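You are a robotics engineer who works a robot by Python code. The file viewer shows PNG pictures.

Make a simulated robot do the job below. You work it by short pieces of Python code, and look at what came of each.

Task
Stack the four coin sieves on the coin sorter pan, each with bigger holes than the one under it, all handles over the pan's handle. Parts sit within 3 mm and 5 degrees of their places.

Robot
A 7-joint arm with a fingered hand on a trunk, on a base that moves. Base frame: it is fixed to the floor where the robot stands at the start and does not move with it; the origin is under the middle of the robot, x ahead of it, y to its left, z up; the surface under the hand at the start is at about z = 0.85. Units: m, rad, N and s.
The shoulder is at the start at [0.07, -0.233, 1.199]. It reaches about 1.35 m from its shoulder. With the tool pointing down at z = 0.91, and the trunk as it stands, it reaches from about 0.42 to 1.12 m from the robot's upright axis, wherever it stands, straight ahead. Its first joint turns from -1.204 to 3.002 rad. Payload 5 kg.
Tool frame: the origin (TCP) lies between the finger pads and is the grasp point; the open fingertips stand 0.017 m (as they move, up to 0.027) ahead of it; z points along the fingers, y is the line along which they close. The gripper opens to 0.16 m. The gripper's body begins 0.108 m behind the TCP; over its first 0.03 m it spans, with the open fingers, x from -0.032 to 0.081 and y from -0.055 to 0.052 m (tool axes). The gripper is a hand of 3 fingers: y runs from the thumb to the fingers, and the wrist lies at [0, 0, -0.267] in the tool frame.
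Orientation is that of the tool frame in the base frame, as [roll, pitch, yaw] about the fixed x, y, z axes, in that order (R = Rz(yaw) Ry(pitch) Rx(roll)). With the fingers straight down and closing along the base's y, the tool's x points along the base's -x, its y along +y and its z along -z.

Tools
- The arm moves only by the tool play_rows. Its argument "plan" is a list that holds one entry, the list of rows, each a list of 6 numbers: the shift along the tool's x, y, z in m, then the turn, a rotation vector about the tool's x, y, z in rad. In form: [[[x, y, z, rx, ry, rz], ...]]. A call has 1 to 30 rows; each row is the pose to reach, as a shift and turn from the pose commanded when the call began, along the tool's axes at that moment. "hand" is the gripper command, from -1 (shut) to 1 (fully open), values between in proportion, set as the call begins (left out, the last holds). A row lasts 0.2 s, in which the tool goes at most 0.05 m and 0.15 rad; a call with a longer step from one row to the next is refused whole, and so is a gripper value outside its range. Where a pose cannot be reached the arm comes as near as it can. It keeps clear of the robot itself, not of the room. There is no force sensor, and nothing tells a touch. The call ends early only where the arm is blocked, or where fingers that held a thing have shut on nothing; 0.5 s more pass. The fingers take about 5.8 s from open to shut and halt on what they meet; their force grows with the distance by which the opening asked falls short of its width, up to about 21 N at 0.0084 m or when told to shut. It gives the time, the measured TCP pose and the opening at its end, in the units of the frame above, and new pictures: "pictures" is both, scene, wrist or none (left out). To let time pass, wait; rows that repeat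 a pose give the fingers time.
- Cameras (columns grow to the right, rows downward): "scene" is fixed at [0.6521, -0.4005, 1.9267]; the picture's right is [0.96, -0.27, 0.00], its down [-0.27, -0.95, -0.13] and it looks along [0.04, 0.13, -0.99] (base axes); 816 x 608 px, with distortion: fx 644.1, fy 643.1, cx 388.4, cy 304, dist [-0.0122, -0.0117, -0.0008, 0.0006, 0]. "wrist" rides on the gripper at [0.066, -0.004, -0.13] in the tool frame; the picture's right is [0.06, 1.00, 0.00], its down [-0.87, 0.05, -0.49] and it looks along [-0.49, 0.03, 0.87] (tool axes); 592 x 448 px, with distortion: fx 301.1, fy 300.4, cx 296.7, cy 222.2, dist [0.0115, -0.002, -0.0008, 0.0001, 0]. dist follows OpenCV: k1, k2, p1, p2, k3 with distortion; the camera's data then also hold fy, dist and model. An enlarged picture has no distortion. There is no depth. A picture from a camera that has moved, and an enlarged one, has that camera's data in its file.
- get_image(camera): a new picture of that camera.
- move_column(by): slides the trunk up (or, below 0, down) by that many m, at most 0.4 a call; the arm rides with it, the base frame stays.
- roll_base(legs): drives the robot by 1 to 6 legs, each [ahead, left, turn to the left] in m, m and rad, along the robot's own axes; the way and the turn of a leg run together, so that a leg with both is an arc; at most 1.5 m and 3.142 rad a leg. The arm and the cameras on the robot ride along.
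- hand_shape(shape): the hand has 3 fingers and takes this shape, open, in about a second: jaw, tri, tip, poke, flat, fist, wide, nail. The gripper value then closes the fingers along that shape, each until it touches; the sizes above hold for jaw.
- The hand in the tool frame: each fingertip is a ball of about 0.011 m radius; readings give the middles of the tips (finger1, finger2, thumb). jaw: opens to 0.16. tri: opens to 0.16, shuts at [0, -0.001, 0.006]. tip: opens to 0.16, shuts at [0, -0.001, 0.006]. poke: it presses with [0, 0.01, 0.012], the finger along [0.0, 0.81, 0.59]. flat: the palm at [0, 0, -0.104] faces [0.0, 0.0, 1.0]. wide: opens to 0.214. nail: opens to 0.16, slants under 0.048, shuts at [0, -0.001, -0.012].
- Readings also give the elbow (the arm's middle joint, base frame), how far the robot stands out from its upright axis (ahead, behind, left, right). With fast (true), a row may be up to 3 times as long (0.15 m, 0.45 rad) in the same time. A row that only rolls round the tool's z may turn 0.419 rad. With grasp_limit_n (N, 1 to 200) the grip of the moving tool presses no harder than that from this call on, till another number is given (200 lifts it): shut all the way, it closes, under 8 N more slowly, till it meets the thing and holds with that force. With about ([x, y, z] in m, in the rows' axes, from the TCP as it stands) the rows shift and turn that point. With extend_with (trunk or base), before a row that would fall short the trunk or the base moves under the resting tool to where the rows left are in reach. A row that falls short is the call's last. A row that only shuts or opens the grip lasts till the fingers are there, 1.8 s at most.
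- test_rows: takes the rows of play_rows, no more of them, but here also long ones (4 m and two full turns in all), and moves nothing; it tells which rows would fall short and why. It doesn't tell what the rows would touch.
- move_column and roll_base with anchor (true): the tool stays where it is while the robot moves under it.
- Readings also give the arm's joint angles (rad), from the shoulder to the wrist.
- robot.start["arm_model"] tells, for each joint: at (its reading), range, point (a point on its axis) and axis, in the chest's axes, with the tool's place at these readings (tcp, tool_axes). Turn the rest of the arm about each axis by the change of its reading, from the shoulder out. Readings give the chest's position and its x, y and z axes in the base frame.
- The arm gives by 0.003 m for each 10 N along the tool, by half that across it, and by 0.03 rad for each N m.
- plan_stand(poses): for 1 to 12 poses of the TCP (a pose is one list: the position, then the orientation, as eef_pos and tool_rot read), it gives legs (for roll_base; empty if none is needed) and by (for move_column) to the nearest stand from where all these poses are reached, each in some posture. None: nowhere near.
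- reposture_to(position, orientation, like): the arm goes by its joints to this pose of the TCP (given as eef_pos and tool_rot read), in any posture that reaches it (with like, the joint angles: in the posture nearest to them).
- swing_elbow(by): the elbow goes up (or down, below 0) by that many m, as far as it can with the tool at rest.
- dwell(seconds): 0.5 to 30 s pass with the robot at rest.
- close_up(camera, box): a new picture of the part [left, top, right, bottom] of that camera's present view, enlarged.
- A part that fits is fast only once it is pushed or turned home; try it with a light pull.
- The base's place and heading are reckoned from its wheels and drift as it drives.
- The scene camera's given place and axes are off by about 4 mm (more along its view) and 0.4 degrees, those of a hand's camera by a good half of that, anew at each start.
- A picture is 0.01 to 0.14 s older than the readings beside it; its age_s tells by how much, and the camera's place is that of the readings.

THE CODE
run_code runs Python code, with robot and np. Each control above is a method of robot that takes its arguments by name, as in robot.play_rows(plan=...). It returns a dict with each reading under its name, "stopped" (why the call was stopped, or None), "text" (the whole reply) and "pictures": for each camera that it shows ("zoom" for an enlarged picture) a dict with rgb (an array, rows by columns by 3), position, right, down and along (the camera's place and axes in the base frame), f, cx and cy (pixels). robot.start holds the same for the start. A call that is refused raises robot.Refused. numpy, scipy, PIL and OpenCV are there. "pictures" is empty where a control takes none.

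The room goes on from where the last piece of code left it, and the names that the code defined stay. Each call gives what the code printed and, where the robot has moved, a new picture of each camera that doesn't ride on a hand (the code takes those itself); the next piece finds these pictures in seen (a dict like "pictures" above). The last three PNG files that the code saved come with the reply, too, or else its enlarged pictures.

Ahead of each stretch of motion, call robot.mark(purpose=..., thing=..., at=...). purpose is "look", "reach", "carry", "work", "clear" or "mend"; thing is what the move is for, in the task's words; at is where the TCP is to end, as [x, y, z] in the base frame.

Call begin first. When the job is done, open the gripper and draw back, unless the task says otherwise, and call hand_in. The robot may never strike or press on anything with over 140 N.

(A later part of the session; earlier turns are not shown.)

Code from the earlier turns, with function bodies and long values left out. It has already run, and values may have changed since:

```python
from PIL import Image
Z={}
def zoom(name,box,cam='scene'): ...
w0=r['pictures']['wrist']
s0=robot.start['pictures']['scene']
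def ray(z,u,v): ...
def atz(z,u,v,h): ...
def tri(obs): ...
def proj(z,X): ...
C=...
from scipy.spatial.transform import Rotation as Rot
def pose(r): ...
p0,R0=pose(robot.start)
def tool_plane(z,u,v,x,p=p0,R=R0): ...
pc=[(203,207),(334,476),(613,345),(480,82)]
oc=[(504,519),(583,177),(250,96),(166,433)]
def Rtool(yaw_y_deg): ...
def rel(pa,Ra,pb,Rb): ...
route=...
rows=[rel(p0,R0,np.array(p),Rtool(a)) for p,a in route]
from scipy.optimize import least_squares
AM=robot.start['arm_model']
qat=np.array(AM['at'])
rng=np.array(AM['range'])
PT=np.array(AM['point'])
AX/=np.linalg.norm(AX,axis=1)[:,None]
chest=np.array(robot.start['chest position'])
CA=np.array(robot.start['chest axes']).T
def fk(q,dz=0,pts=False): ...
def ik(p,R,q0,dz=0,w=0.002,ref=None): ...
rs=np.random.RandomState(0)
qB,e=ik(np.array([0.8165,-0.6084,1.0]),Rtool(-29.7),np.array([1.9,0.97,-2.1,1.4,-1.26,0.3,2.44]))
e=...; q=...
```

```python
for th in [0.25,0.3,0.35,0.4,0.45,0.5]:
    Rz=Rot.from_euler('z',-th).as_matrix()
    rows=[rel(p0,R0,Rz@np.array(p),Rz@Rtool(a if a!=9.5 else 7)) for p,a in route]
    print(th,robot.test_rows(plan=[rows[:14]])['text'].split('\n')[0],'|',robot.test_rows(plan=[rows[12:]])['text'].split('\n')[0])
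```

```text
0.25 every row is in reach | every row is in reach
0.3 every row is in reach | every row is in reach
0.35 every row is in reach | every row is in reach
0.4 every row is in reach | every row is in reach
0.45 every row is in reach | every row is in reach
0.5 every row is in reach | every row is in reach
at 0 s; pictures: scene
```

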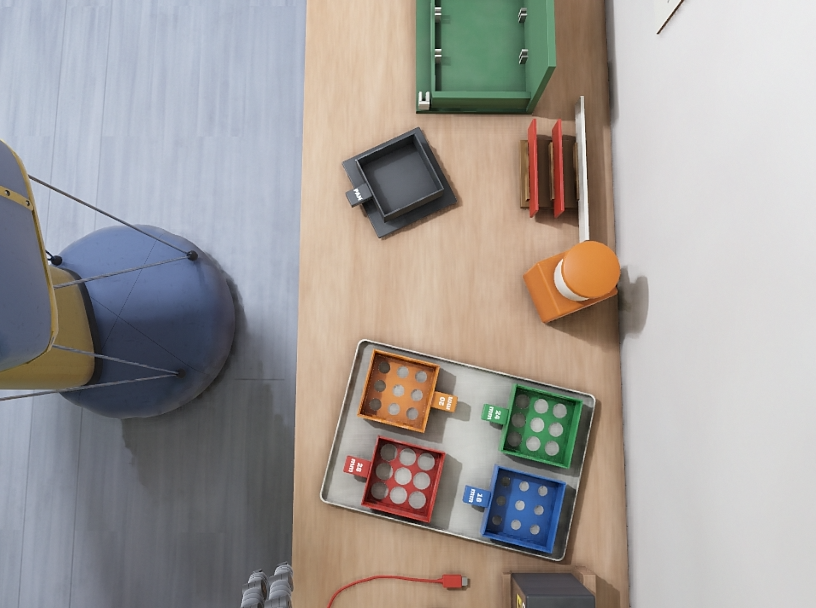

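```python
robot.mark(purpose='reach',thing='16 mm coin sieve',at=[0.638,-0.485,1.172])
r=robot.roll_base(legs=[[0,0,0.3]]);print(r['text']);cur=r
r=robot.get_image(camera='wrist');print(r.keys()); w1=r['pictures']['wrist']; Image.fromarray(w1['rgb']).save('w1.png')
print({k:v for k,v in w1.items() if k!='rgb'});print({k:v for k,v in cur['pictures']['scene'].items() if k!='rgb'})
```

```text
time: 1.5
eef_pos: [0.6361, -0.4878, 1.1722]
tool_rot: [3.139, -0.001, -2.843]
width: 0.1601
shape: jaw
fingertips: [[0.0152, 0.0906, 0.0063], [-0.015, 0.0896, 0.0064], [-0.0003, -0.0919, 0.0044]]
joint angles: [0.229, 2.258, -0.119, 2.002, -1.401, 0.663, 0.365]
elbow: [0.2243, -0.6351, 1.551]
trunk travel left (down, up): [-0.589, 0.351]
robot x, y, heading: [-0.0006, 0.0025, 0.296]
stands out: [0.52, 0.28, 0.28, 0.774]
chest position: [0.0032, -0.0053, 1.1975]
chest axes: [[0.9557, 0.2945, -0.0011], [-0.2944, 0.9557, 0.0059], [0.0028, -0.0053, 1.0]]
dict_keys(['stopped', 'text', 'taken', 'pictures'])
{'position': array([ 0.5757, -0.5099,  1.3023]), 'right': array([-0.3534,  0.9355,  0.0004]), 'down': array([0.8154, 0.3078, 0.4901]), 'along': array([ 0.4583,  0.1736, -0.8717]), 'f': 301.1, 'cx': 296.7, 'cy': 222.2, 'fy': 300.4, 'dist': array([ 0.0115, -0.002 , -0.0008,  0.0001,  0.    ]), 'model': 'radial', 'age_s': 0.11}
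{'position': array([ 0.6521, -0.4005,  1.9267]), 'right': array([ 0.9616, -0.2745,  0.    ]), 'down': array([-0.2722, -0.9533, -0.1311]), 'along': array([ 0.036 ,  0.1261, -0.9914]), 'f': 644.1, 'cx': 388.4, 'cy': 304.0, 'fy': 643.1, 'dist': array([-0.0122, -0.0117, -0.0008,  0.0006,  0.    ]), 'model': 'radial', 'age_s': 0.109}
at 1 s; pictures: scene, w1.png
```

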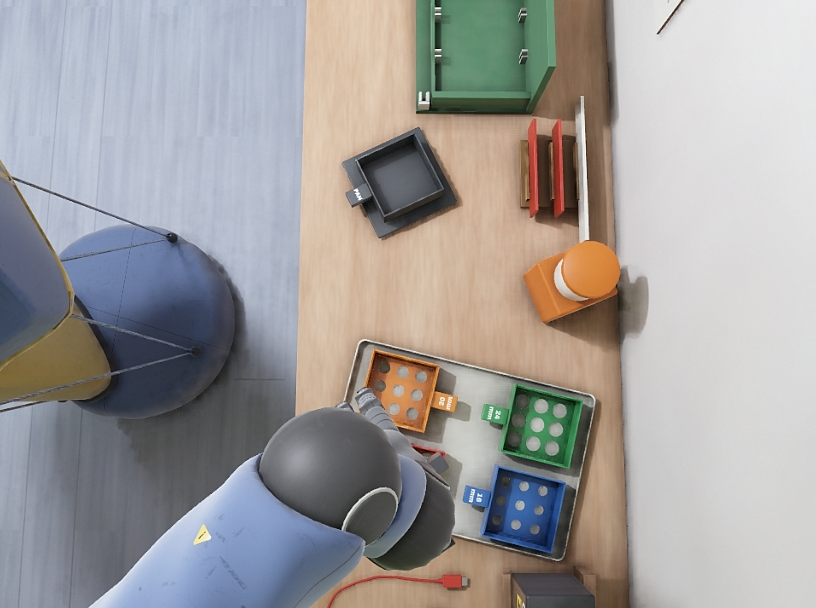

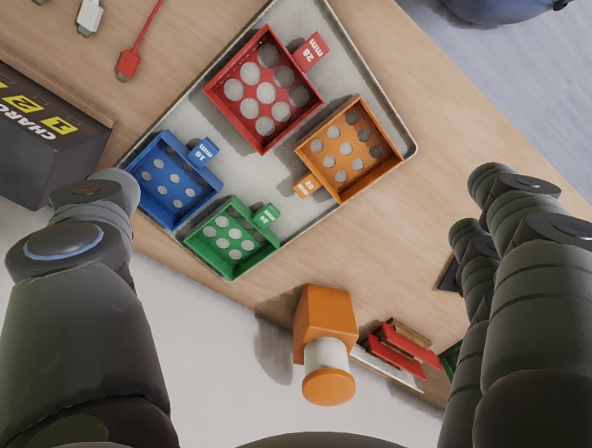

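```python
# nominal wrist mount in the tool frame
p1,R1=pose(cur)
def camR(z): return np.stack([z['right'],z['down'],z['along']],1)
for z,(p,R) in [(w0,(p0,R0)),(w1,(p1,R1))]: print(R.T@(z['position']-p),'\n',R.T@camR(z))
zoom('r1',[190,15,340,160],'wrist');zoom('o1',[285,90,425,210],'wrist');zoom('b1',[110,125,235,240],'wrist');zoom('g1',[175,190,290,290],'wrist')
def mosaic(ims,name,cols=2):
    h=max(i.shape[0] for i in ims);w=max(i.shape[1] for i in ims);n=(len(ims)+cols-1)//cols
    M=np.zeros((h*n,w*cols,3),np.uint8)
    for k,i in enumerate(ims): M[k//cols*h:k//cols*h+i.shape[0],k%cols*w:k%cols*w+i.shape[1]]=i
    Image.fromarray(M).save(name)
mosaic([Z[k]['rgb'] for k in ['r1','o1','b1','g1']],'m.png')
def zoom(name,box,cam='scene',save=False):
    r=robot.close_up(camera=cam,box=[int(round(b)) for b in box]); z=r['pictures']['zoom']; z['cam']=cam; Z[name]=z
    if save: Image.fromarray(z['rgb']).save(name+'.png')
    return z
```

```text
[ 0.065  -0.0053 -0.1296] 
 [[ 0.0612 -0.8683 -0.4924]
 [ 0.998   0.0522  0.0322]
 [-0.0022 -0.4934  0.8698]]
[ 0.0644 -0.003  -0.13  ] 
 [[ 0.0626 -0.8694 -0.49  ]
 [ 0.9981  0.0556  0.0288]
 [ 0.0023 -0.4908  0.8713]]
at 1 s; pictures: b1.png, g1.png, m.png
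```

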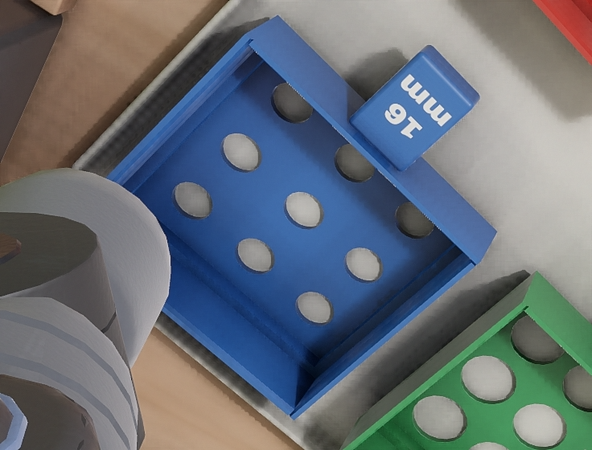

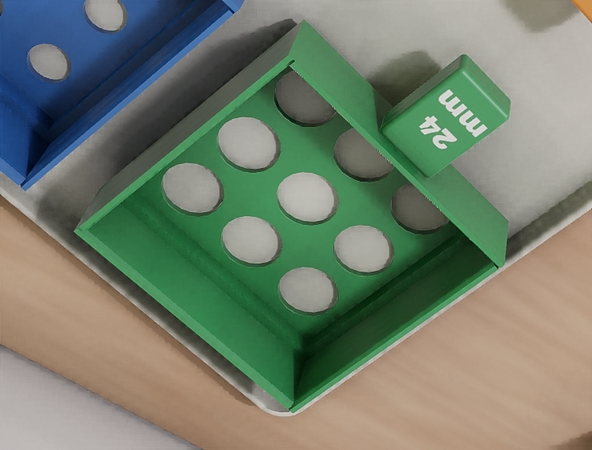

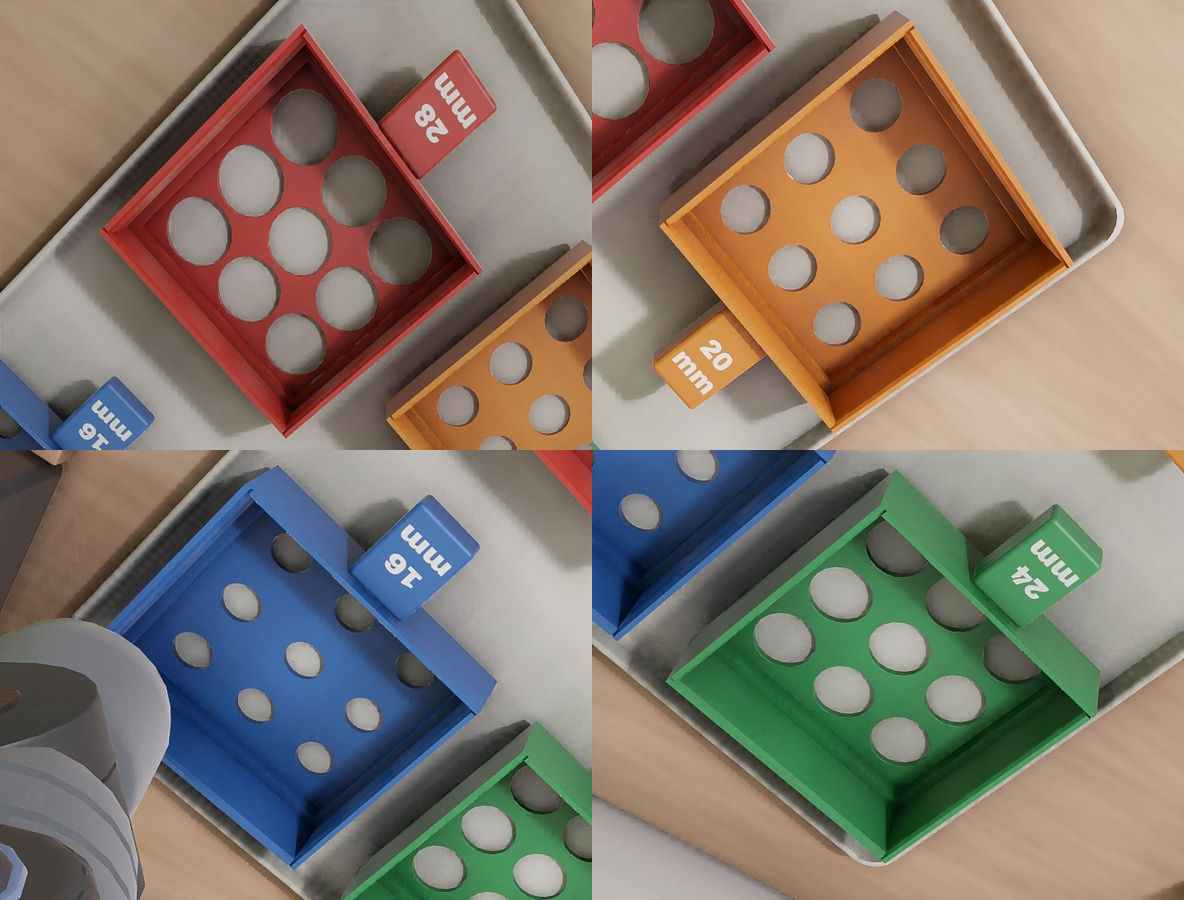

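```python
from scipy.interpolate import PchipInterpolator
def ortho(M): return Rot.from_matrix(M).as_matrix()
MR=ortho(np.diag([-1,1,-1.])@camR(w0)); MT=np.array([0.0657,-0.004,-0.13])
def toolof(z):
    R=ortho(camR(z))@MR.T; return z['position']-R@MT,R
print(toolof(w0)[0],p0,toolof(w1)[0],p1)
LOG=[]
def now():
    w=robot.get_image(camera='wrist')['pictures']['wrist']; w['cam']='wrist'; return toolof(w)+(w,)
def yawof(R): return np.degrees(np.arctan2(R[1,1],R[0,1]))
def path(pa,Ra,wps,v=0.035,w=0.125,nmin=2,blend=0.04):
    """wps: list of (p,R); rounded polyline with smooth start and stop"""
    P=[pa]+[np.array(p,float) for p,_ in wps]; Rs=[Ra]+[R for _,R in wps]
    V=np.array([np.r_[p,Rot.from_matrix(Ra.T@R).as_rotvec()] for p,R in zip(P,Rs)])
    for it in range(4):   # corner cutting
        if len(V)<3: break
        N=[V[0]]
        for i in range(1,len(V)-1):
            for j in (i-1,i+1):
                L=np.linalg.norm(V[j,:3]-V[i,:3]);f=min(0.3 if it==0 else 0.25,blend/max(L,1e-9));N.append(V[i]+f*(V[j]-V[i]))
        V=np.array(N+[V[-1]])
    d=np.diff(V,axis=0);c=np.r_[0,np.cumsum(np.maximum(np.linalg.norm(d[:,:3],axis=1)/v,np.linalg.norm(d[:,3:],axis=1)/w)+1e-9)]
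    n=nmin
    while True:
        sp=np.array([min(1,(i+1)/3,(n-i)/3) for i in range(n)])
        if sp.sum()>=c[-1]: break
        n+=1
    s=np.cumsum(sp)/sp.sum()*c[-1]
    X=np.stack([np.interp(s,c,V[:,k]) for k in range(6)],1)
    return [[float(a) for a in np.r_[Ra.T@(x[:3]-pa),x[3:]]] for x in X]
def go(wps,hand=None,**kw):
    ex={k:kw.pop(k) for k in ['grasp_limit_n'] if k in kw}
    pa,Ra,_=now(); rows=path(pa,Ra,wps,**kw); assert len(rows)<=30,len(rows)
    t=robot.test_rows(plan=[rows])['text']
    assert t.startswith('every row'),t
    if hand is not None: ex['hand']=hand
    r=robot.play_rows(plan=[rows],**ex); p,R,w=now(); LOG.append((r,w))
    print(len(rows),'rows; stopped',r['stopped'],'t',r['time'],'width',r['width'],'q',r['joint angles'],'\n tips',r['fingertips'],'\n eef',r['eef_pos'],'cam-tool',p,'err',p-wps[-1][0],'rot err',np.degrees(Rot.from_matrix(R@wps[-1][1].T).as_rotvec()),r['trunk travel left (down, up)'])
    Image.fromarray(w['rgb']).save('w.png'); return r,w
hv=lambda o:2*o/0.16-1
robot.mark(purpose='reach',thing='16 mm coin sieve',at=[0.8165,-0.6084,0.897])
r,w2=go([([0.8165,-0.6084,1.03],Rtool(-29.7)),(np.array([0.8165,-0.6084,0.96]),Rtool(-29.7))],hand=hv(0.132),w=0.14)
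```

```text
[ 0.4671 -0.6533  1.1719] [ 0.466  -0.6522  1.1721] [ 0.6372 -0.4868  1.1723] [ 0.6361 -0.4878  1.1722]
21 rows; stopped None t 6.7 width 0.1288 q [-0.3, 2.061, -0.031, 1.569, -1.199, 0.464, 2.546] 
 tips [[0.0158, 0.0762, 0.0053], [-0.0156, 0.0758, 0.0063], [-0.0005, -0.0784, 0.0055]] 
 eef [0.8151, -0.606, 0.9618] cam-tool [ 0.8147 -0.6059  0.9616] err [-0.0018  0.0025  0.0016] rot err [ 0.164   0.1301 -0.1024] [-0.589, 0.351]
at 7 s; pictures: scene, w.png
```

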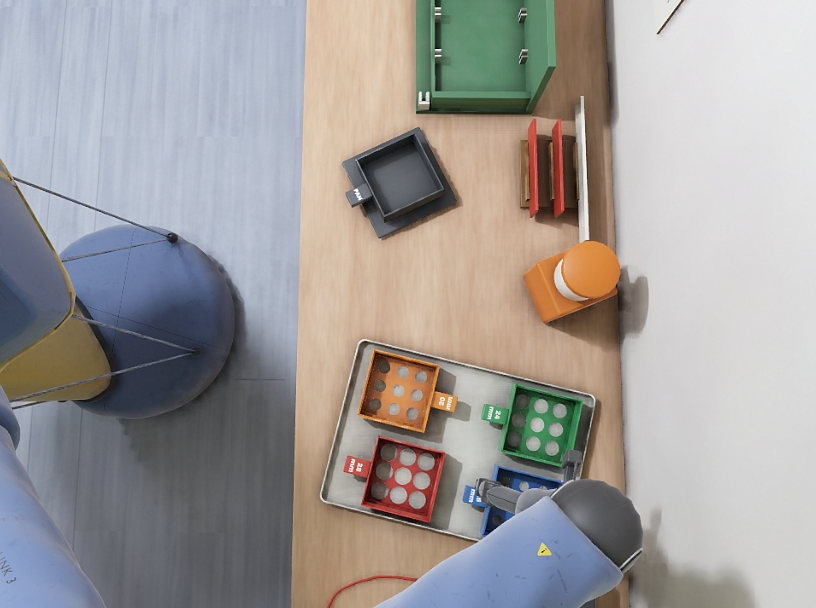

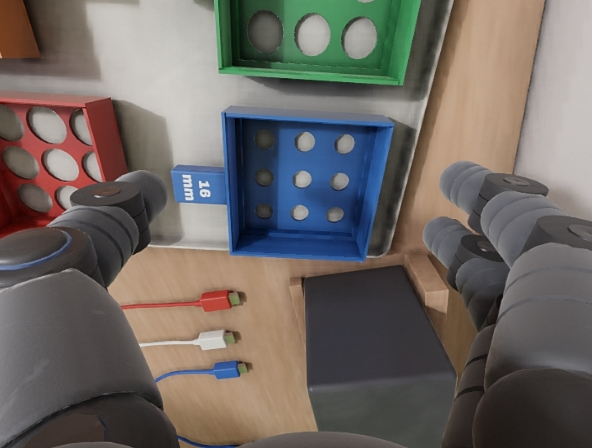

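```python
zoom('b2',[165,95,405,275],'wrist',True);zoom('g2',[205,0,445,150],'wrist',True);zoom('fa',[410,140,592,290],'wrist');zoom('fb',[0,150,180,290],'wrist');zoom('fs',[455,440,591,541],'scene');zoom('r2',[0,80,180,220],'wrist')
mosaic([Z[k]['rgb'] for k in ['fa','fb','r2']]+[Z['fs']['rgb'][100:550,:592]],'m.png')
```

```text
at 7 s; pictures: b2.png, g2.png, m.png
```

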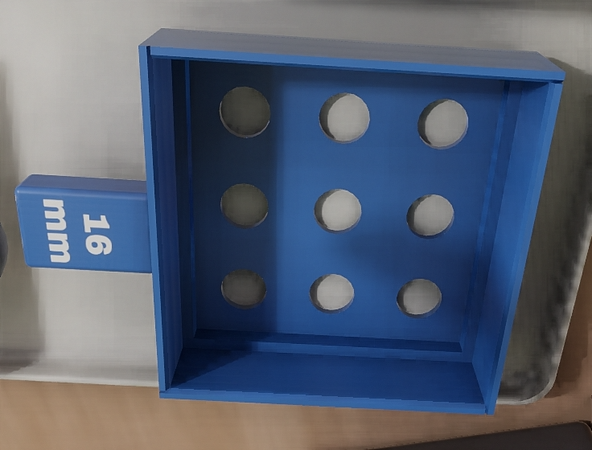

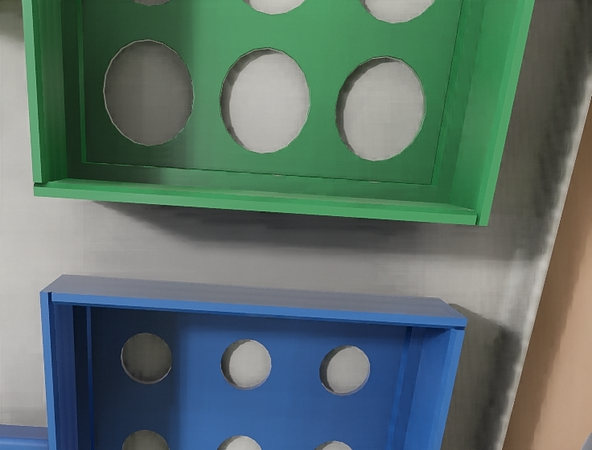

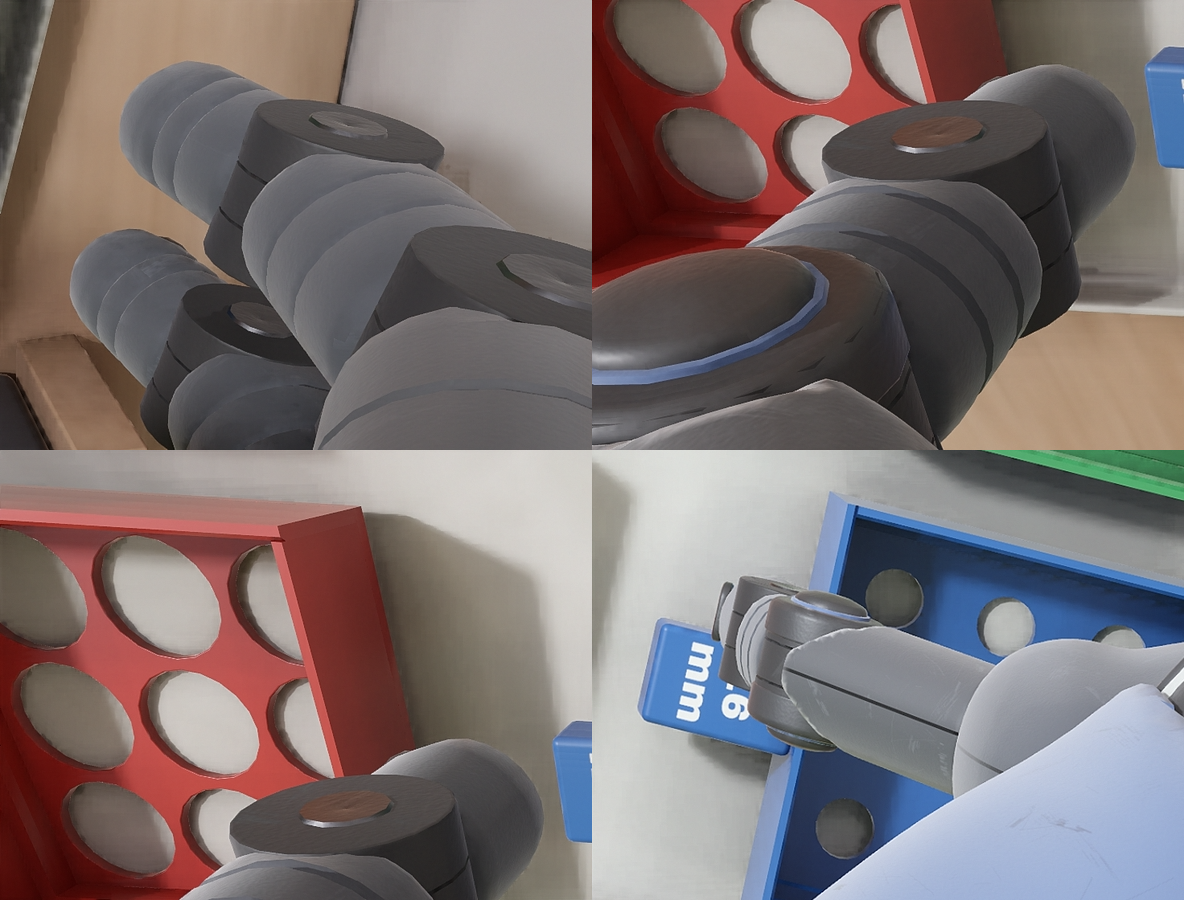

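```python
for k in ['orange','pan','pan6','blue','green','red']: Z[k]['cam']='scene'
for k in ['wred','wblue','wgreen','r1','o1','b1','g1']: Z[k]['cam']='wrist'
OBS=[]
def add(view,img,obj,**pts):
    for n,uv in pts.items(): OBS.append((view,img,obj,n,np.array(uv,float)))
for k,(a,b) in C.items():
    add('s',k,k,**{f'c{i}':a[i] for i in range(4)});add('w0','w'+k,k,**{f'c{i}':b[i] for i in range(4)})
add('s','orange','orange',**{f'c{i}':oc[i] for i in range(4)})
add('s','pan','pan',**{f'c{i}':pc[i] for i in range(4)})
add('s','pan6','pan',c0=(186,205),c1=(355,553),c2=(713,386),c3=(541,45))
add('s','blue','blue',b0=(268,23),b1=(180,430));add('w0','wblue','blue',b0=(489,182),b1=(247,54));add('w0','wgreen','green',b0=(486,179),b1=(258,59))
add('w1','r1','red',c0=(482,273),c1=(302,24),c2=(101,234),c3=(285,438))
add('w1','o1','orange',c0=(69,224),c1=(242,432),c2=(482,267),c3=(320,24))
add('w1','b1','blue',c0=(479,263),c1=(248,35),c3=(293,416),b0=(497,234),b1=(277,15))
add('w1','g1','green',c0=(505,267),c1=(288,55),c2=(75,230),c3=(293,413),b0=(509,222),b1=(304,19))
add('w2','b2','blue',c0=(139,45),c1=(160,398),c2=(494,415),c3=(565,72),b0=(161,28),b3=(536,52))
add('w2','g2','green',c1=(34,196),c2=(488,226));add('w2','g2','blue',c0=(40,291),c3=(467,319),b0=(62,275),b3=(440,298))
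add('w2','r2','red',c3=(279,76),b3=(360,57))
SG=np.array([[-1,1],[-1,-1],[1,-1],[1,1.]])
def local(n,a,h): return np.r_[SG[int(n[1])]*a,0 if n[0]=='c' else -h]
def fix(z,cs=None,cw=None,dv=np.zeros(6)):
    z=dict(z)
    if z['cam']=='scene':
        c=CS if cs is None else cs; R=Rot.from_rotvec(c[3:]).as_matrix()@ortho(camR(z)); z['position']=z['position']+c[:3]
    else:
        c=CW if cw is None else cw; p,Rt=toolof(z); p=p+dv[:3];Rt=Rot.from_rotvec(dv[3:]).as_matrix()@Rt
        z['position']=p+Rt@(MT+c[:3]); R=Rt@Rot.from_rotvec(c[3:]).as_matrix()@MR
    z['right'],z['down'],z['along']=R.T; return z
OBJ={'blue':[0.8026,-0.6327,0.897,-0.518],'green':[0.867,-0.5188,0.897,-0.518],'red':[0.634,-0.537,0.897,-0.518],'orange':[0.667,-0.407,0.897,2.62],'pan':[0.767,-0.067,0.9,0.166]}
def world(o,l): return np.array(o[:3])+Rot.from_euler('z',o[3]).apply(l)
def BA():
    global CS,CW,A_,H_,DV
    views=sorted({o[0] for o in OBS}-{'s'});names=list(OBJ)
    def un(x):
        return x[:6],x[6:12],x[12],x[13],{n:x[14+4*i:18+4*i] for i,n in enumerate(names)},{v:x[14+4*len(names)+6*i:20+4*len(names)+6*i] for i,v in enumerate(views)}
    def f(x):
        cs,cw,a,h,O,D=un(x);res=[];zc={}
        for v,img,o,n,uv in OBS:
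            if img not in zc: zc[img]=fix(Z[img],cs,cw,D.get(v,np.zeros(6)))
            res+=list((proj(zc[img],world(O[o],local(n,a,h)))[0]-uv)/1.2)
        res+=list(cs/np.array([.004,.004,.008,.007,.007,.007]))+list(cw/np.array([.002,.002,.003,.004,.004,.004]))
        for v in views: res+=list(D[v]/(np.array([.004,.004,.0007,.001,.001,.006]) if v=='w0' else np.array([.0007]*3+[.001]*3)))
        res+=[(O[k][2]-O['blue'][2])/0.0002 for k in ['green','red','orange']]
        return np.array(res)
    x0=np.r_[np.zeros(12),0.0547,0.03,np.ravel([OBJ[n] for n in names]),np.zeros(6*len(views))]
    s=least_squares(f,x0,x_scale=0.001);CS,CW,A_,H_,O,DV=un(s.x);OBJ.update(O)
    sd=un(np.sqrt(np.diag(np.linalg.inv(s.jac.T@s.jac))))
    print('rms px',1.2*np.sqrt(np.mean(s.fun[:2*len(OBS)]**2)),'max',1.2*np.abs(s.fun[:2*len(OBS)]).max());print('CS',CS,sd[0]);print('CW',CW,sd[1]);print('a,h',A_,H_,sd[2],sd[3])
    for n in names: print(n,O[n][:3],round(np.degrees(O[n][3]),2),sd[4][n])
    for v in views: print(v,DV[v])
BA()
zb=fix(Z['b2'],dv=DV['w2']);zs=fix(Z['blue']);zw=fix(Z['wblue'],dv=DV['w0']);z1_=fix(Z['b1'],dv=DV['w1'])
def toloc(o,X): return Rot.from_euler('z',-o[3]).apply(X-np.array(o[:3]))
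print('handle',[toloc(OBJ['blue'],tri(o)[0]) for o in [[(zb,15,190),(zs,101,150),(zw,467,102),(z1_,480,96)],[(zb,25,266),(zs,80,249),(zw,410,72)]]])
print('tray',toloc(OBJ['blue'],tri([(zs,672,598),(zw,41,278),(zb,545,398)])[0]))
p2,R2=toolof(w2);zf=fix(Z['fa']);zt=fix(Z['fb'])
print('joints',tool_plane(zf,349,121,0.027,p2,R2),tool_plane(zf,560,270,0.028,p2,R2),tool_plane(zt,347,130,0.013,p2,R2))
print(proj(zf,p2+np.array(r['fingertips'])@R2.T),proj(zt,p2+np.array(r['fingertips'])@R2.T))
```

```text
rms px 0.8990220869274309 max 3.584857776497415
CS [ 0.0017  0.0013  0.0003  0.0066  0.0012 -0.    ] [0.0028 0.0028 0.004  0.0027 0.0027 0.0034]
CW [-0.0006 -0.002   0.      0.0011 -0.0001  0.0002] [0.0009 0.0009 0.0028 0.0017 0.0015 0.0033]
a,h 0.05482554701186806 0.02937425991870417 0.00022533922968958633 0.00027830905292792644
blue [ 0.8051 -0.6295  0.8928] -29.76 [0.0007 0.0007 0.0033 0.0035]
green [ 0.8703 -0.515   0.8929] -29.71 [0.001  0.0008 0.0033 0.0036]
red [ 0.6369 -0.5334  0.8926] -29.89 [0.0006 0.0007 0.0033 0.0036]
orange [ 0.6675 -0.399   0.8927] 150.1 [0.0008 0.001  0.0033 0.0038]
pan [ 0.7679 -0.0576  0.8985] 9.47 [0.0019 0.0023 0.0041 0.0038]
w0 [ 0.0013  0.0008 -0.0002  0.0004 -0.0001  0.0013]
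w1 [ 0.     -0.0001  0.0003 -0.0005 -0.0002  0.0005]
w2 [-0.0001  0.     -0.0002  0.0001 -0.0001 -0.0005]
handle [array([-0.0954,  0.012 , -0.0077]), array([-0.0946, -0.0126, -0.0058])]
tray [ 0.0806 -0.0648 -0.0264]
joints [ 0.027   0.0817 -0.0197] [ 0.028   0.0749 -0.0597] [ 0.013  -0.0779 -0.02  ]
[[ 187.2668  126.8938]
 [ 124.1247  289.7951]
 [-773.8569  164.9262]] [[1486.1845  103.9044]
 [1418.5607  278.3682]
 [ 456.8418  144.6363]]
at 7 s; pictures: none, as the robot has not moved
```

```python
pg=world(OBJ['blue'],[0,0.028,-0.0028]);Rg=Rtool(np.degrees(OBJ['blue'][3]))
robot.mark(purpose='reach',thing='16 mm coin sieve',at=[float(a) for a in pg])
r,w3=go([(pg+[0,0,0.03],Rg),(pg,Rg)],v=0.022,blend=0.015)
def overlay(z,objs,name=None,sc=2):
    import cv2
    im=cv2.resize(z['rgb'],None,fx=sc,fy=sc,interpolation=cv2.INTER_CUBIC);zf=fix(z)
    for o in objs:
        for L in 'cb':
            for uv in proj(zf,np.array([world(o,local(L+str(i),A_,H_)) for i in range(4)])):
                cv2.drawMarker(im,tuple(int(round((a+.5)*sc-.5)) for a in uv),(255,255,0) if L=='c' else (255,0,255),cv2.MARKER_CROSS,9,1)
    if name: Image.fromarray(im).save(name)
    return im
overlay(w3,[OBJ['blue']],'w.png');
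```

```text
6 rows; stopped None t 8.3 width 0.1288 q [-0.405, 2.014, -0.002, 1.573, -1.127, 0.391, 2.576] 
 tips [[0.0158, 0.0762, 0.0053], [-0.0156, 0.0758, 0.0063], [-0.0005, -0.0784, 0.0055]] 
 eef [0.8189, -0.6067, 0.8902] cam-tool [ 0.8194 -0.6077  0.8918] err [ 0.0005 -0.0025  0.0019] rot err [-0.3767  0.0866 -0.0431] [-0.589, 0.351]
at 8 s; pictures: scene, w.png
```

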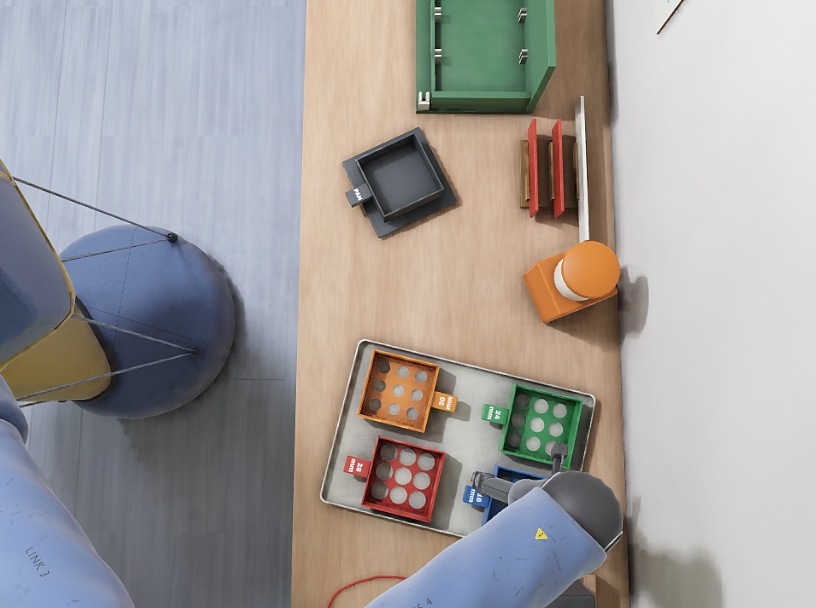

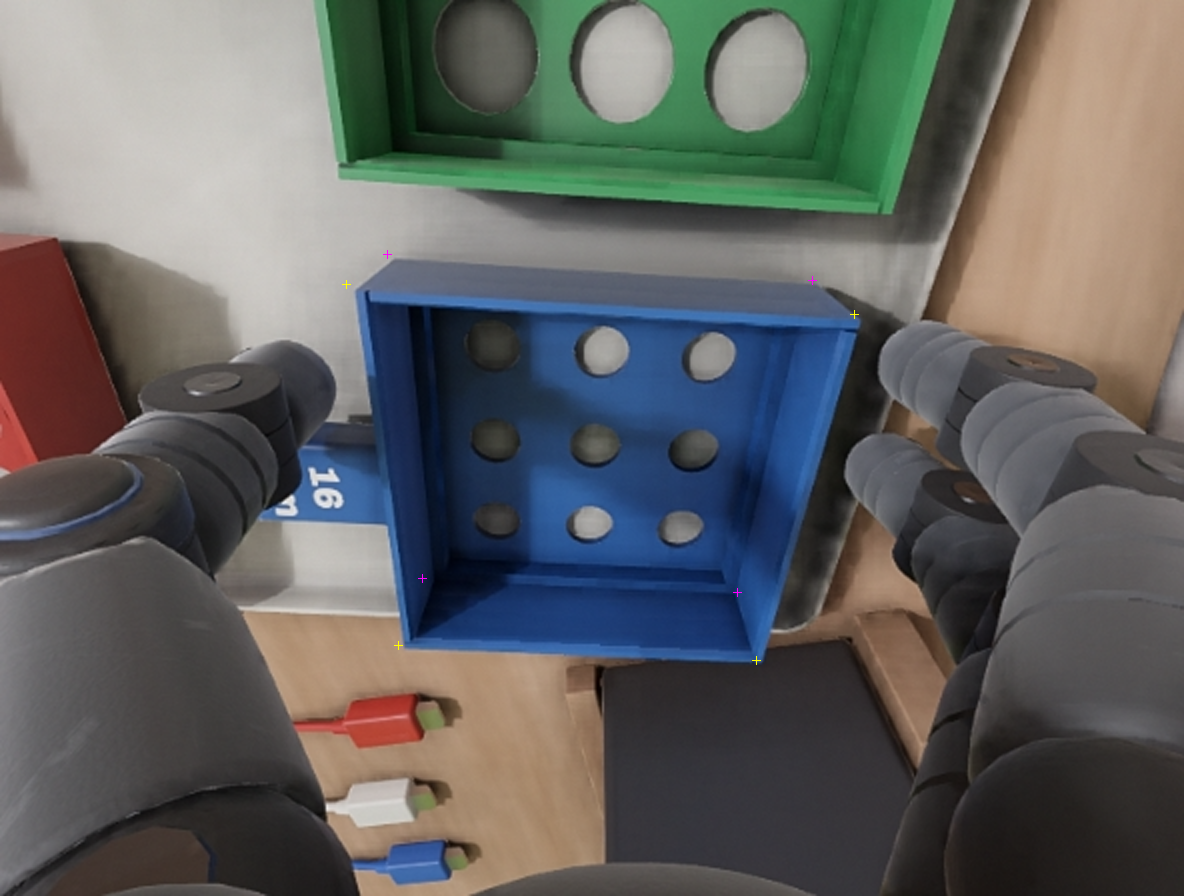

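```python
def intool(z):
    z=dict(z);z['position']=MT+CW[:3];R=Rot.from_rotvec(CW[3:]).as_matrix()@MR;z['right'],z['down'],z['along']=R.T;return z
Q0=np.array([[0,1,0],[1,0,0],[0,0,-1.]])   # sieve axes in the tool frame, thumb on the handle side
def pnp(obs,t0=(-0.028,0,0),Q=None,tilt=0.05,show=True):
    Q=Q0 if Q is None else Q
    ob=[(intool(z),local(n,A_,H_),np.array(uv,float)) for z,n,uv in obs]
    def f(x):
        R=Rot.from_rotvec(x[3:]).as_matrix()@Q
        return np.r_[np.ravel([proj(z,x[:3]+R@l)[0]-uv for z,l,uv in ob]),x[3:5]/tilt]
    s=least_squares(f,np.r_[t0,0,0,0],x_scale=0.001)
    if show: print('t mm',np.round(s.x[:3]*1e3,2),'rot deg',np.round(np.degrees(s.x[3:]),2),'res',np.round(s.fun[:-2],1))
    return s.x[:3],Rot.from_rotvec(s.x[3:]).as_matrix()@Q
def pts2(z,sc=2,**k): return [(z,n,(np.array(uv)+.5)/sc-.5) for n,uv in k.items()]
pnp(pts2(w3,c0=(357,290),c1=(405,648),c2=(763,661),c3=(860,322),b0=(394,259),b3=(820,285)))
for r_,w_ in LOG: print(r_['tool_rot'],Rot.from_matrix(toolof(w_)[1]).as_euler('xyz'))
```

```text
t mm [-27.35   0.37  -0.75] rot deg [ 0.21  0.62 -0.02] res [-0.3  0.5  0.1 -0.2 -0.7  0.4  0.9 -0.6  0.6 -0.  -0.8 -0.1]
[-3.139, -0.004, 1.05] [-3.1382 -0.0014  1.0506]
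[3.138, 0.006, 1.051] [3.1396 0.0065 1.0506]
at 8 s; pictures: none, as the robot has not moved
```

```python
def grip(hand,**kw):
    r=robot.play_rows(plan=[[[0]*6]],hand=hand,**kw);p,R,w=now();LOG.append((r,w));print(r['stopped'],r['time'],r['width'],r['fingertips'],r['eef_pos'],p);return r,w
r,w4=grip(-1,grasp_limit_n=18)
overlay(w4,[],'w.png');
```

```text
None 10.1 0.1024 [[0.0146, 0.0612, 0.0062], [-0.0155, 0.0614, 0.0054], [0.0002, -0.0662, 0.005]] [0.8188, -0.6066, 0.8906] [ 0.8192 -0.6075  0.8922]
at 10 s; pictures: scene, w.png
```

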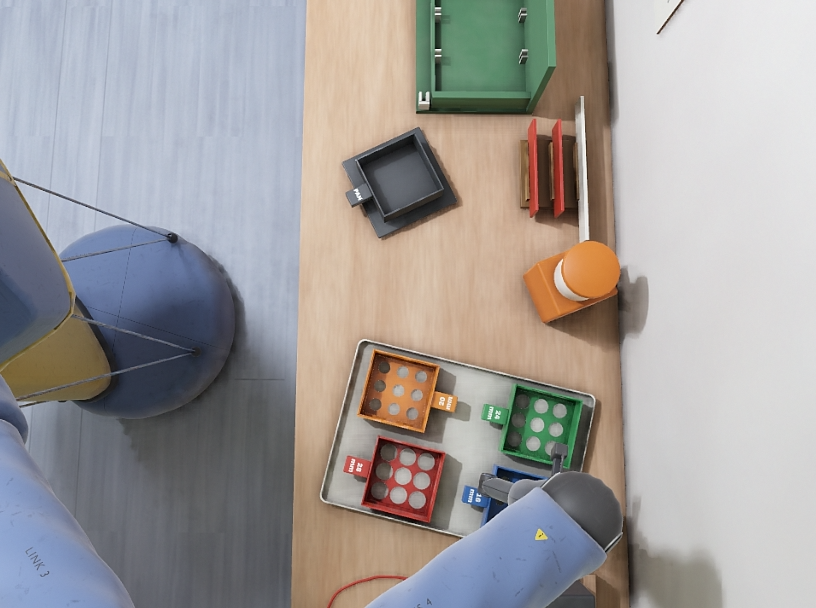

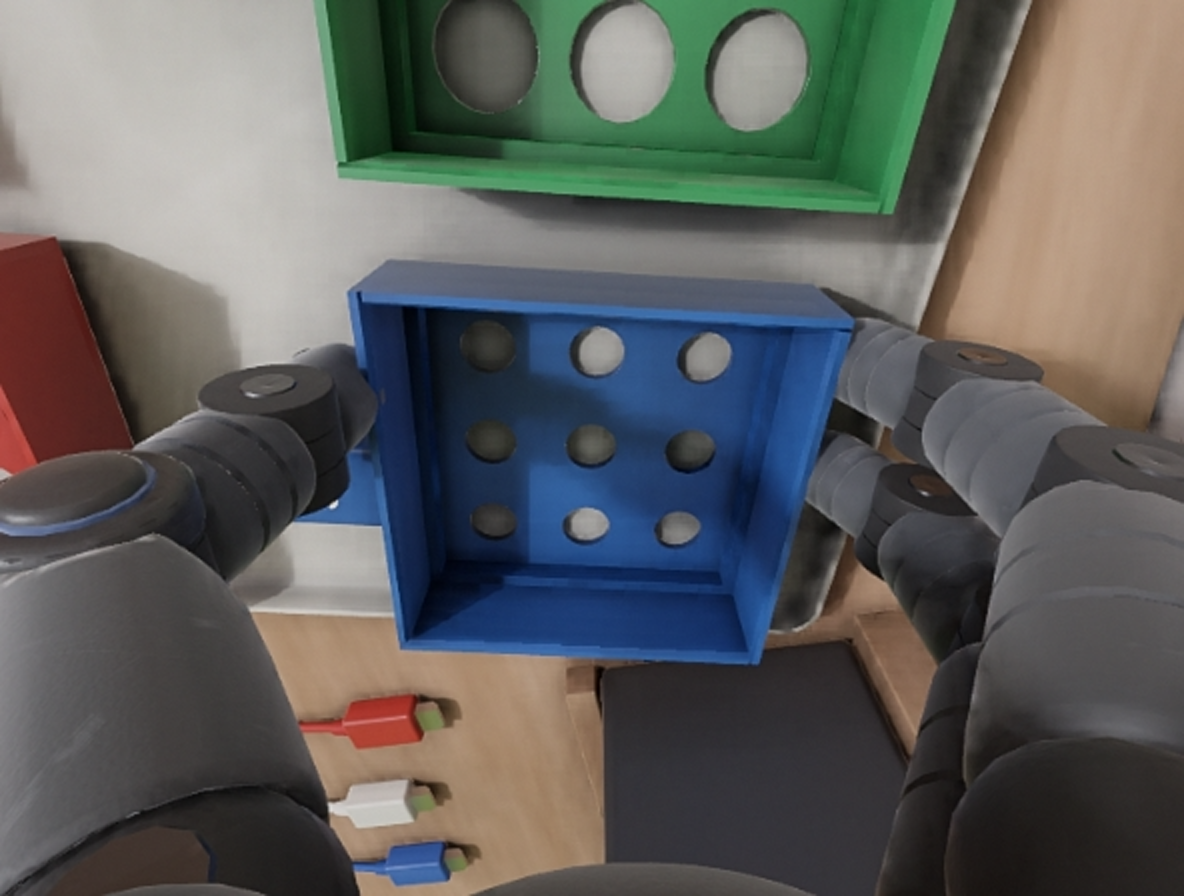

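```python
pp=world(OBJ['pan'],[0,0.0275,0.028])
robot.mark(purpose='carry',thing='16 mm coin sieve',at=[float(a) for a in pp])
# from here on the commanded pose is tracked, and blended with the readings
def meas(r,w):
    pa,Ra=pose(r);pb,Rb=toolof(w);return (pa+pb)/2,Rot.from_matrix([Ra,Rb]).mean().as_matrix()
CMD=meas(r,w4)
def play(rows,**ex):
    global CMD
    t=robot.test_rows(plan=[rows])['text'];assert t.startswith('every row'),t
    r=robot.play_rows(plan=[rows],**ex);w=now()[2];LOG.append((r,w))
    pa,Ra=CMD;pc_=pa+Ra@np.array(rows[-1][:3]);Rc=Ra@Rot.from_rotvec(rows[-1][3:]).as_matrix()
    pm,Rm=meas(r,w);dr=Rot.from_matrix(Rm@Rc.T).as_rotvec()
    print(len(rows),'rows; stopped',r['stopped'],'t',r['time'],'width',r['width'],'q',r['joint angles'],'\n tips',r['fingertips'],'\n meas',pm,'meas-cmd mm',np.round((pm-pc_)*1e3,1),'deg',np.round(np.degrees(dr),2),r['trunk travel left (down, up)'])
    k=1 if r['stopped'] else 0.3
    CMD=(pc_+k*(pm-pc_),Rot.from_rotvec(k*dr).as_matrix()@Rc);return r,w
def go(wps,hand=None,**kw):
    rows=path(*CMD,wps,**kw);assert len(rows)<=30,len(rows)
    return play(rows,**({} if hand is None else {'hand':hand}))
r,w5=go([(CMD[0]+[0,0,0.055],Rg)],v=0.022)
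overlay(w5,[],'w.png');
```

```text
5 rows; stopped None t 11.5 width 0.1019 q [-0.33, 2.051, -0.023, 1.567, -1.176, 0.449, 2.553] 
 tips [[0.0146, 0.0612, 0.0062], [-0.0155, 0.0614, 0.0054], [0.0002, -0.0662, 0.005]] 
 meas [ 0.8192 -0.6061  0.9435] meas-cmd mm [ 0.2  0.9 -2.9] deg [ 0.12 -0.06 -0.07] [-0.589, 0.351]
at 11 s; pictures: scene, w.png
```

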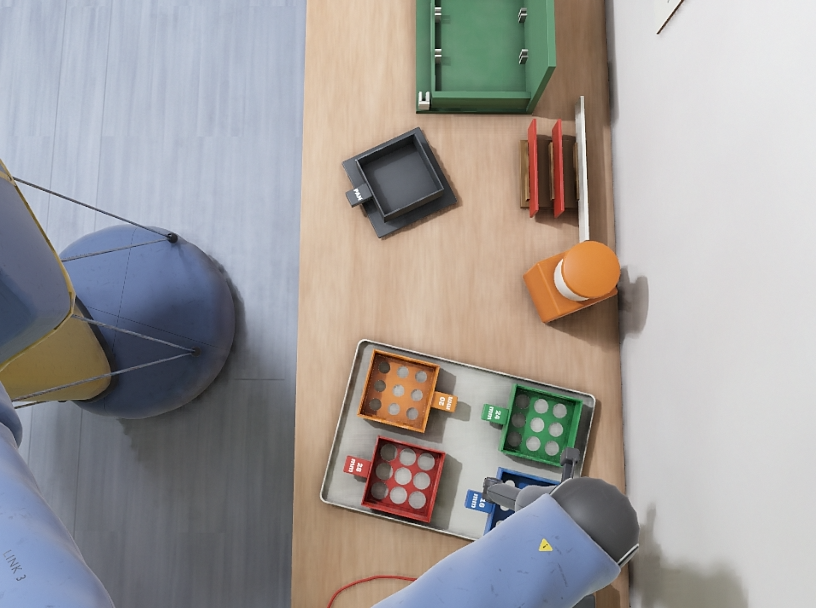

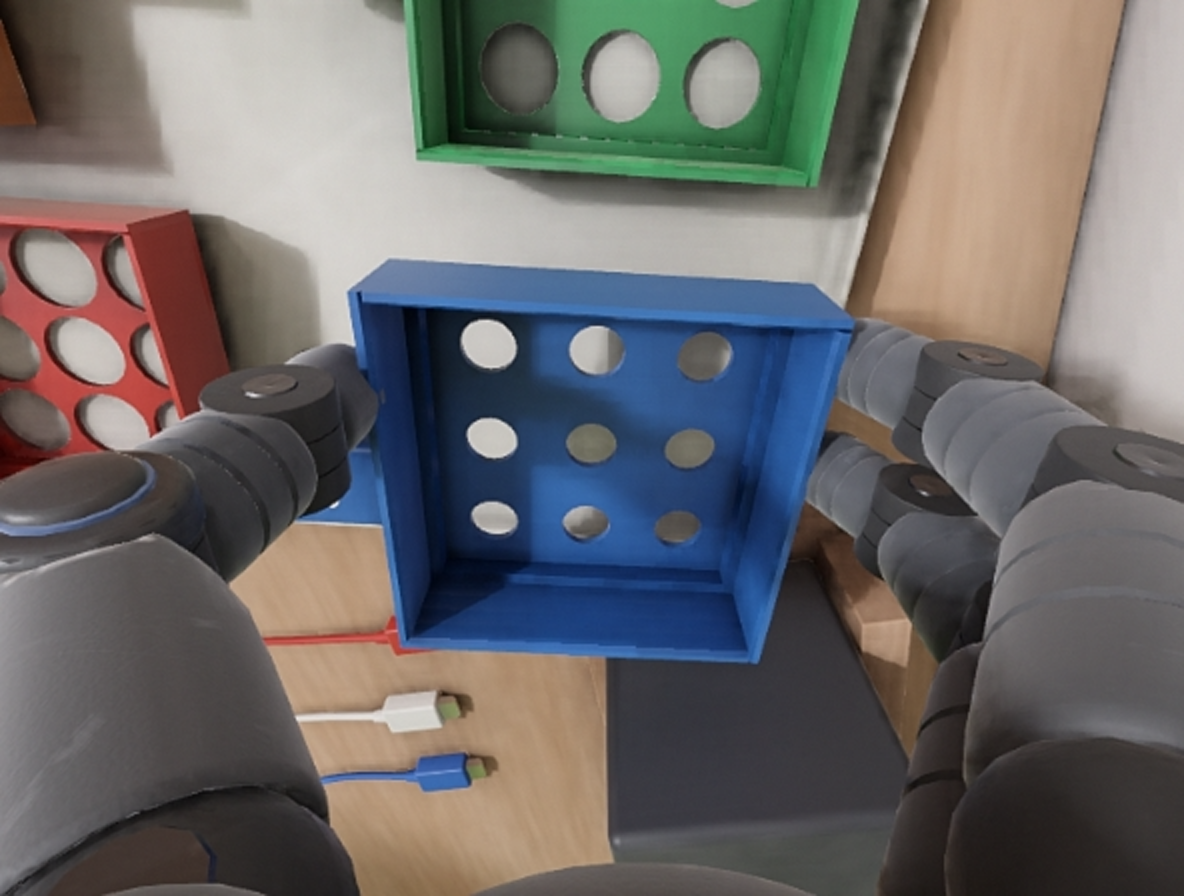

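```python
Rp=Rtool(np.degrees(OBJ['pan'][3]))
pp=world(OBJ['pan'],[0.001,0.0275,0.029])
r,w6=go([(np.array([0.805,-0.56,0.98]),Rtool(-26.5)),(np.array([0.768,-0.35,0.99]),Rtool(-12)),(pp+[0,-0.03,0.055],Rp),(pp+[0,0,0.035],Rp)],v=0.042,blend=0.06)
overlay(w6,[OBJ['pan']],'w.png');
```

```text
17 rows; stopped stopped in row 16: the held thing left the tool; the commanded pose is now the measured one t 14.9 width 0.062 q [-0.852, 2.468, 0.826, 1.967, -1.134, 0.4, 2.876] 
 tips [[0.0149, 0.0407, 0.0067], [-0.0154, 0.0411, 0.0058], [0.0, -0.0423, 0.0056]] 
 meas [ 0.7634 -0.0465  0.9719] meas-cmd mm [ -1.  -16.2   9.4] deg [-0.02  0.06 -0.02] [-0.589, 0.351]
at 16 s; pictures: scene, w.png
```

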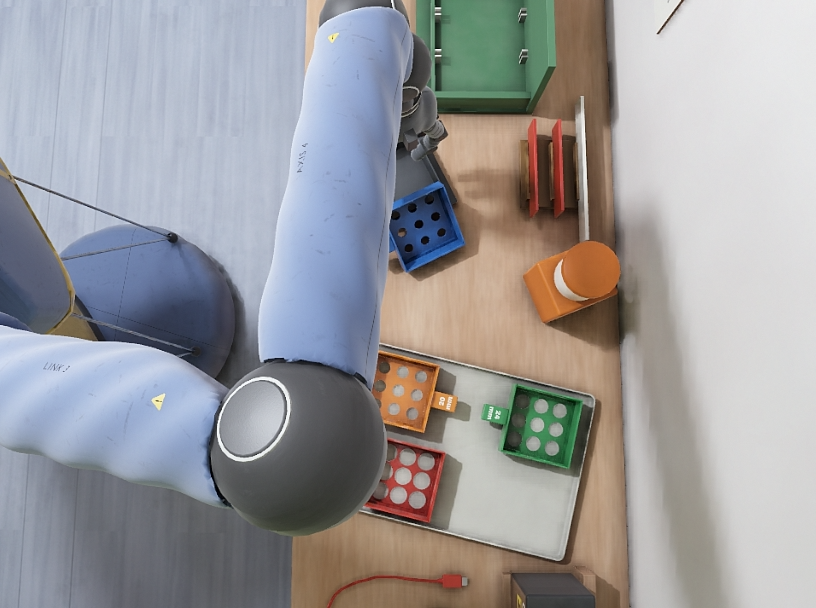

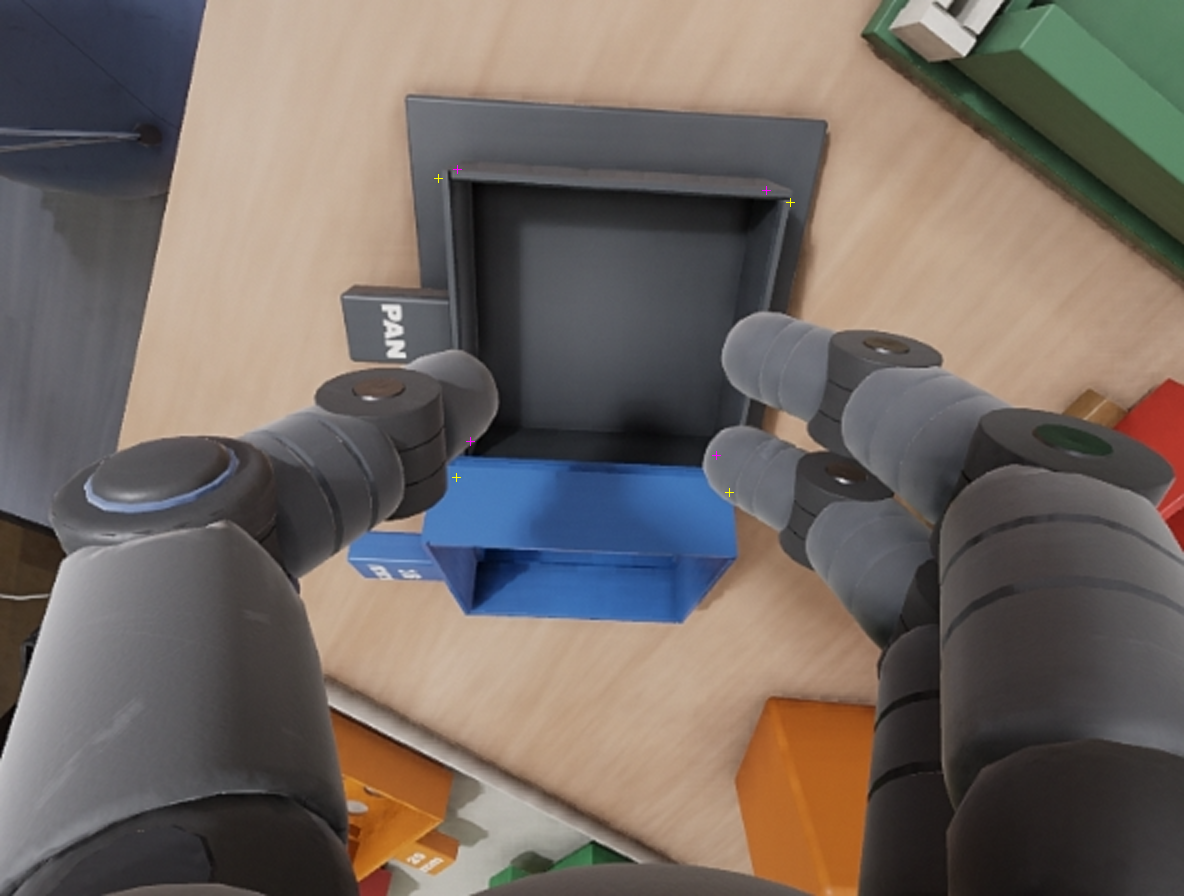

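```python
w7=now()[2]
zoom('pan7',[325,125,461,226]);zoom('bs7',[355,178,491,279]);zoom('bw7',[165,200,385,330],'wrist');zoom('pw7',[190,35,425,210],'wrist')
mosaic([Z['pan6']['rgb'],Z['pan7']['rgb']],'a.png');mosaic([w7['rgb'],Z['bw7']['rgb'],Z['pw7']['rgb'],w5['rgb']],'b.png');Image.fromarray(Z['bs7']['rgb']).save('c.png')
t4,Q4=pnp(pts2(w4,c0=(349,291),c1=(399,649),c2=(759,664),c3=(854,323),b0=(389,260),b3=(816,285)))
t5,Q5=pnp(pts2(w5,c0=(349,291),c1=(399,648),c2=(758,662),c3=(854,323),b0=(389,259),b3=(816,284)))
o,d=ray(intool(w4),381/2,397/2);o=Q4.T@(o-t4);d=Q4.T@d
for x in [-0.0548,-0.053,-0.052]: print(o+d*(x-o[0])/d[0])
print(r['text'])
```

```text
t mm [-27.45  -1.22  -1.4 ] rot deg [-0.28  0.51 -0.13] res [-0.3  0.2  0.6 -0.2 -0.6  0.4  1.  -0.6  0.3 -0.2 -1.   0.4]
t mm [-27.42  -1.18  -1.12] rot deg [-0.06  0.82 -0.04] res [-0.3  0.1  0.6 -0.3 -0.5  0.5  1.  -0.6  0.1 -0.1 -1.1  0.5]
[-0.0548  0.0245 -0.0112]
[-0.053   0.0269 -0.0063]
[-0.052   0.0283 -0.0035]
time: 14.9
eef_pos: [0.7628, -0.0471, 0.9723]
tool_rot: [-3.141, 0.002, 1.734]
width: 0.062
shape: jaw
fingertips: [[0.0149, 0.0407, 0.0067], [-0.0154, 0.0411, 0.0058], [0.0, -0.0423, 0.0056]]
joint angles: [-0.852, 2.468, 0.826, 1.967, -1.134, 0.4, 2.876]
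elbow: [0.5748, -0.413, 1.4802]
joints allow a turn about the tool's z of: [0.175, -5.934]
trunk travel left (down, up): [-0.589, 0.351]
robot x, y, heading: [-0.0007, 0.0024, 0.295]
stands out: [0.802, 0.28, 0.28, 0.665]
chest position: [0.0067, -0.0031, 1.1975]
chest axes: [[0.9562, 0.2928, -0.0049], [-0.2928, 0.9562, 0.0034], [0.0057, -0.0019, 1.0]]
stopped in row 16: the held thing left the tool; the commanded pose is now the measured one
at 17 s; pictures: a.png, b.png, c.png
```

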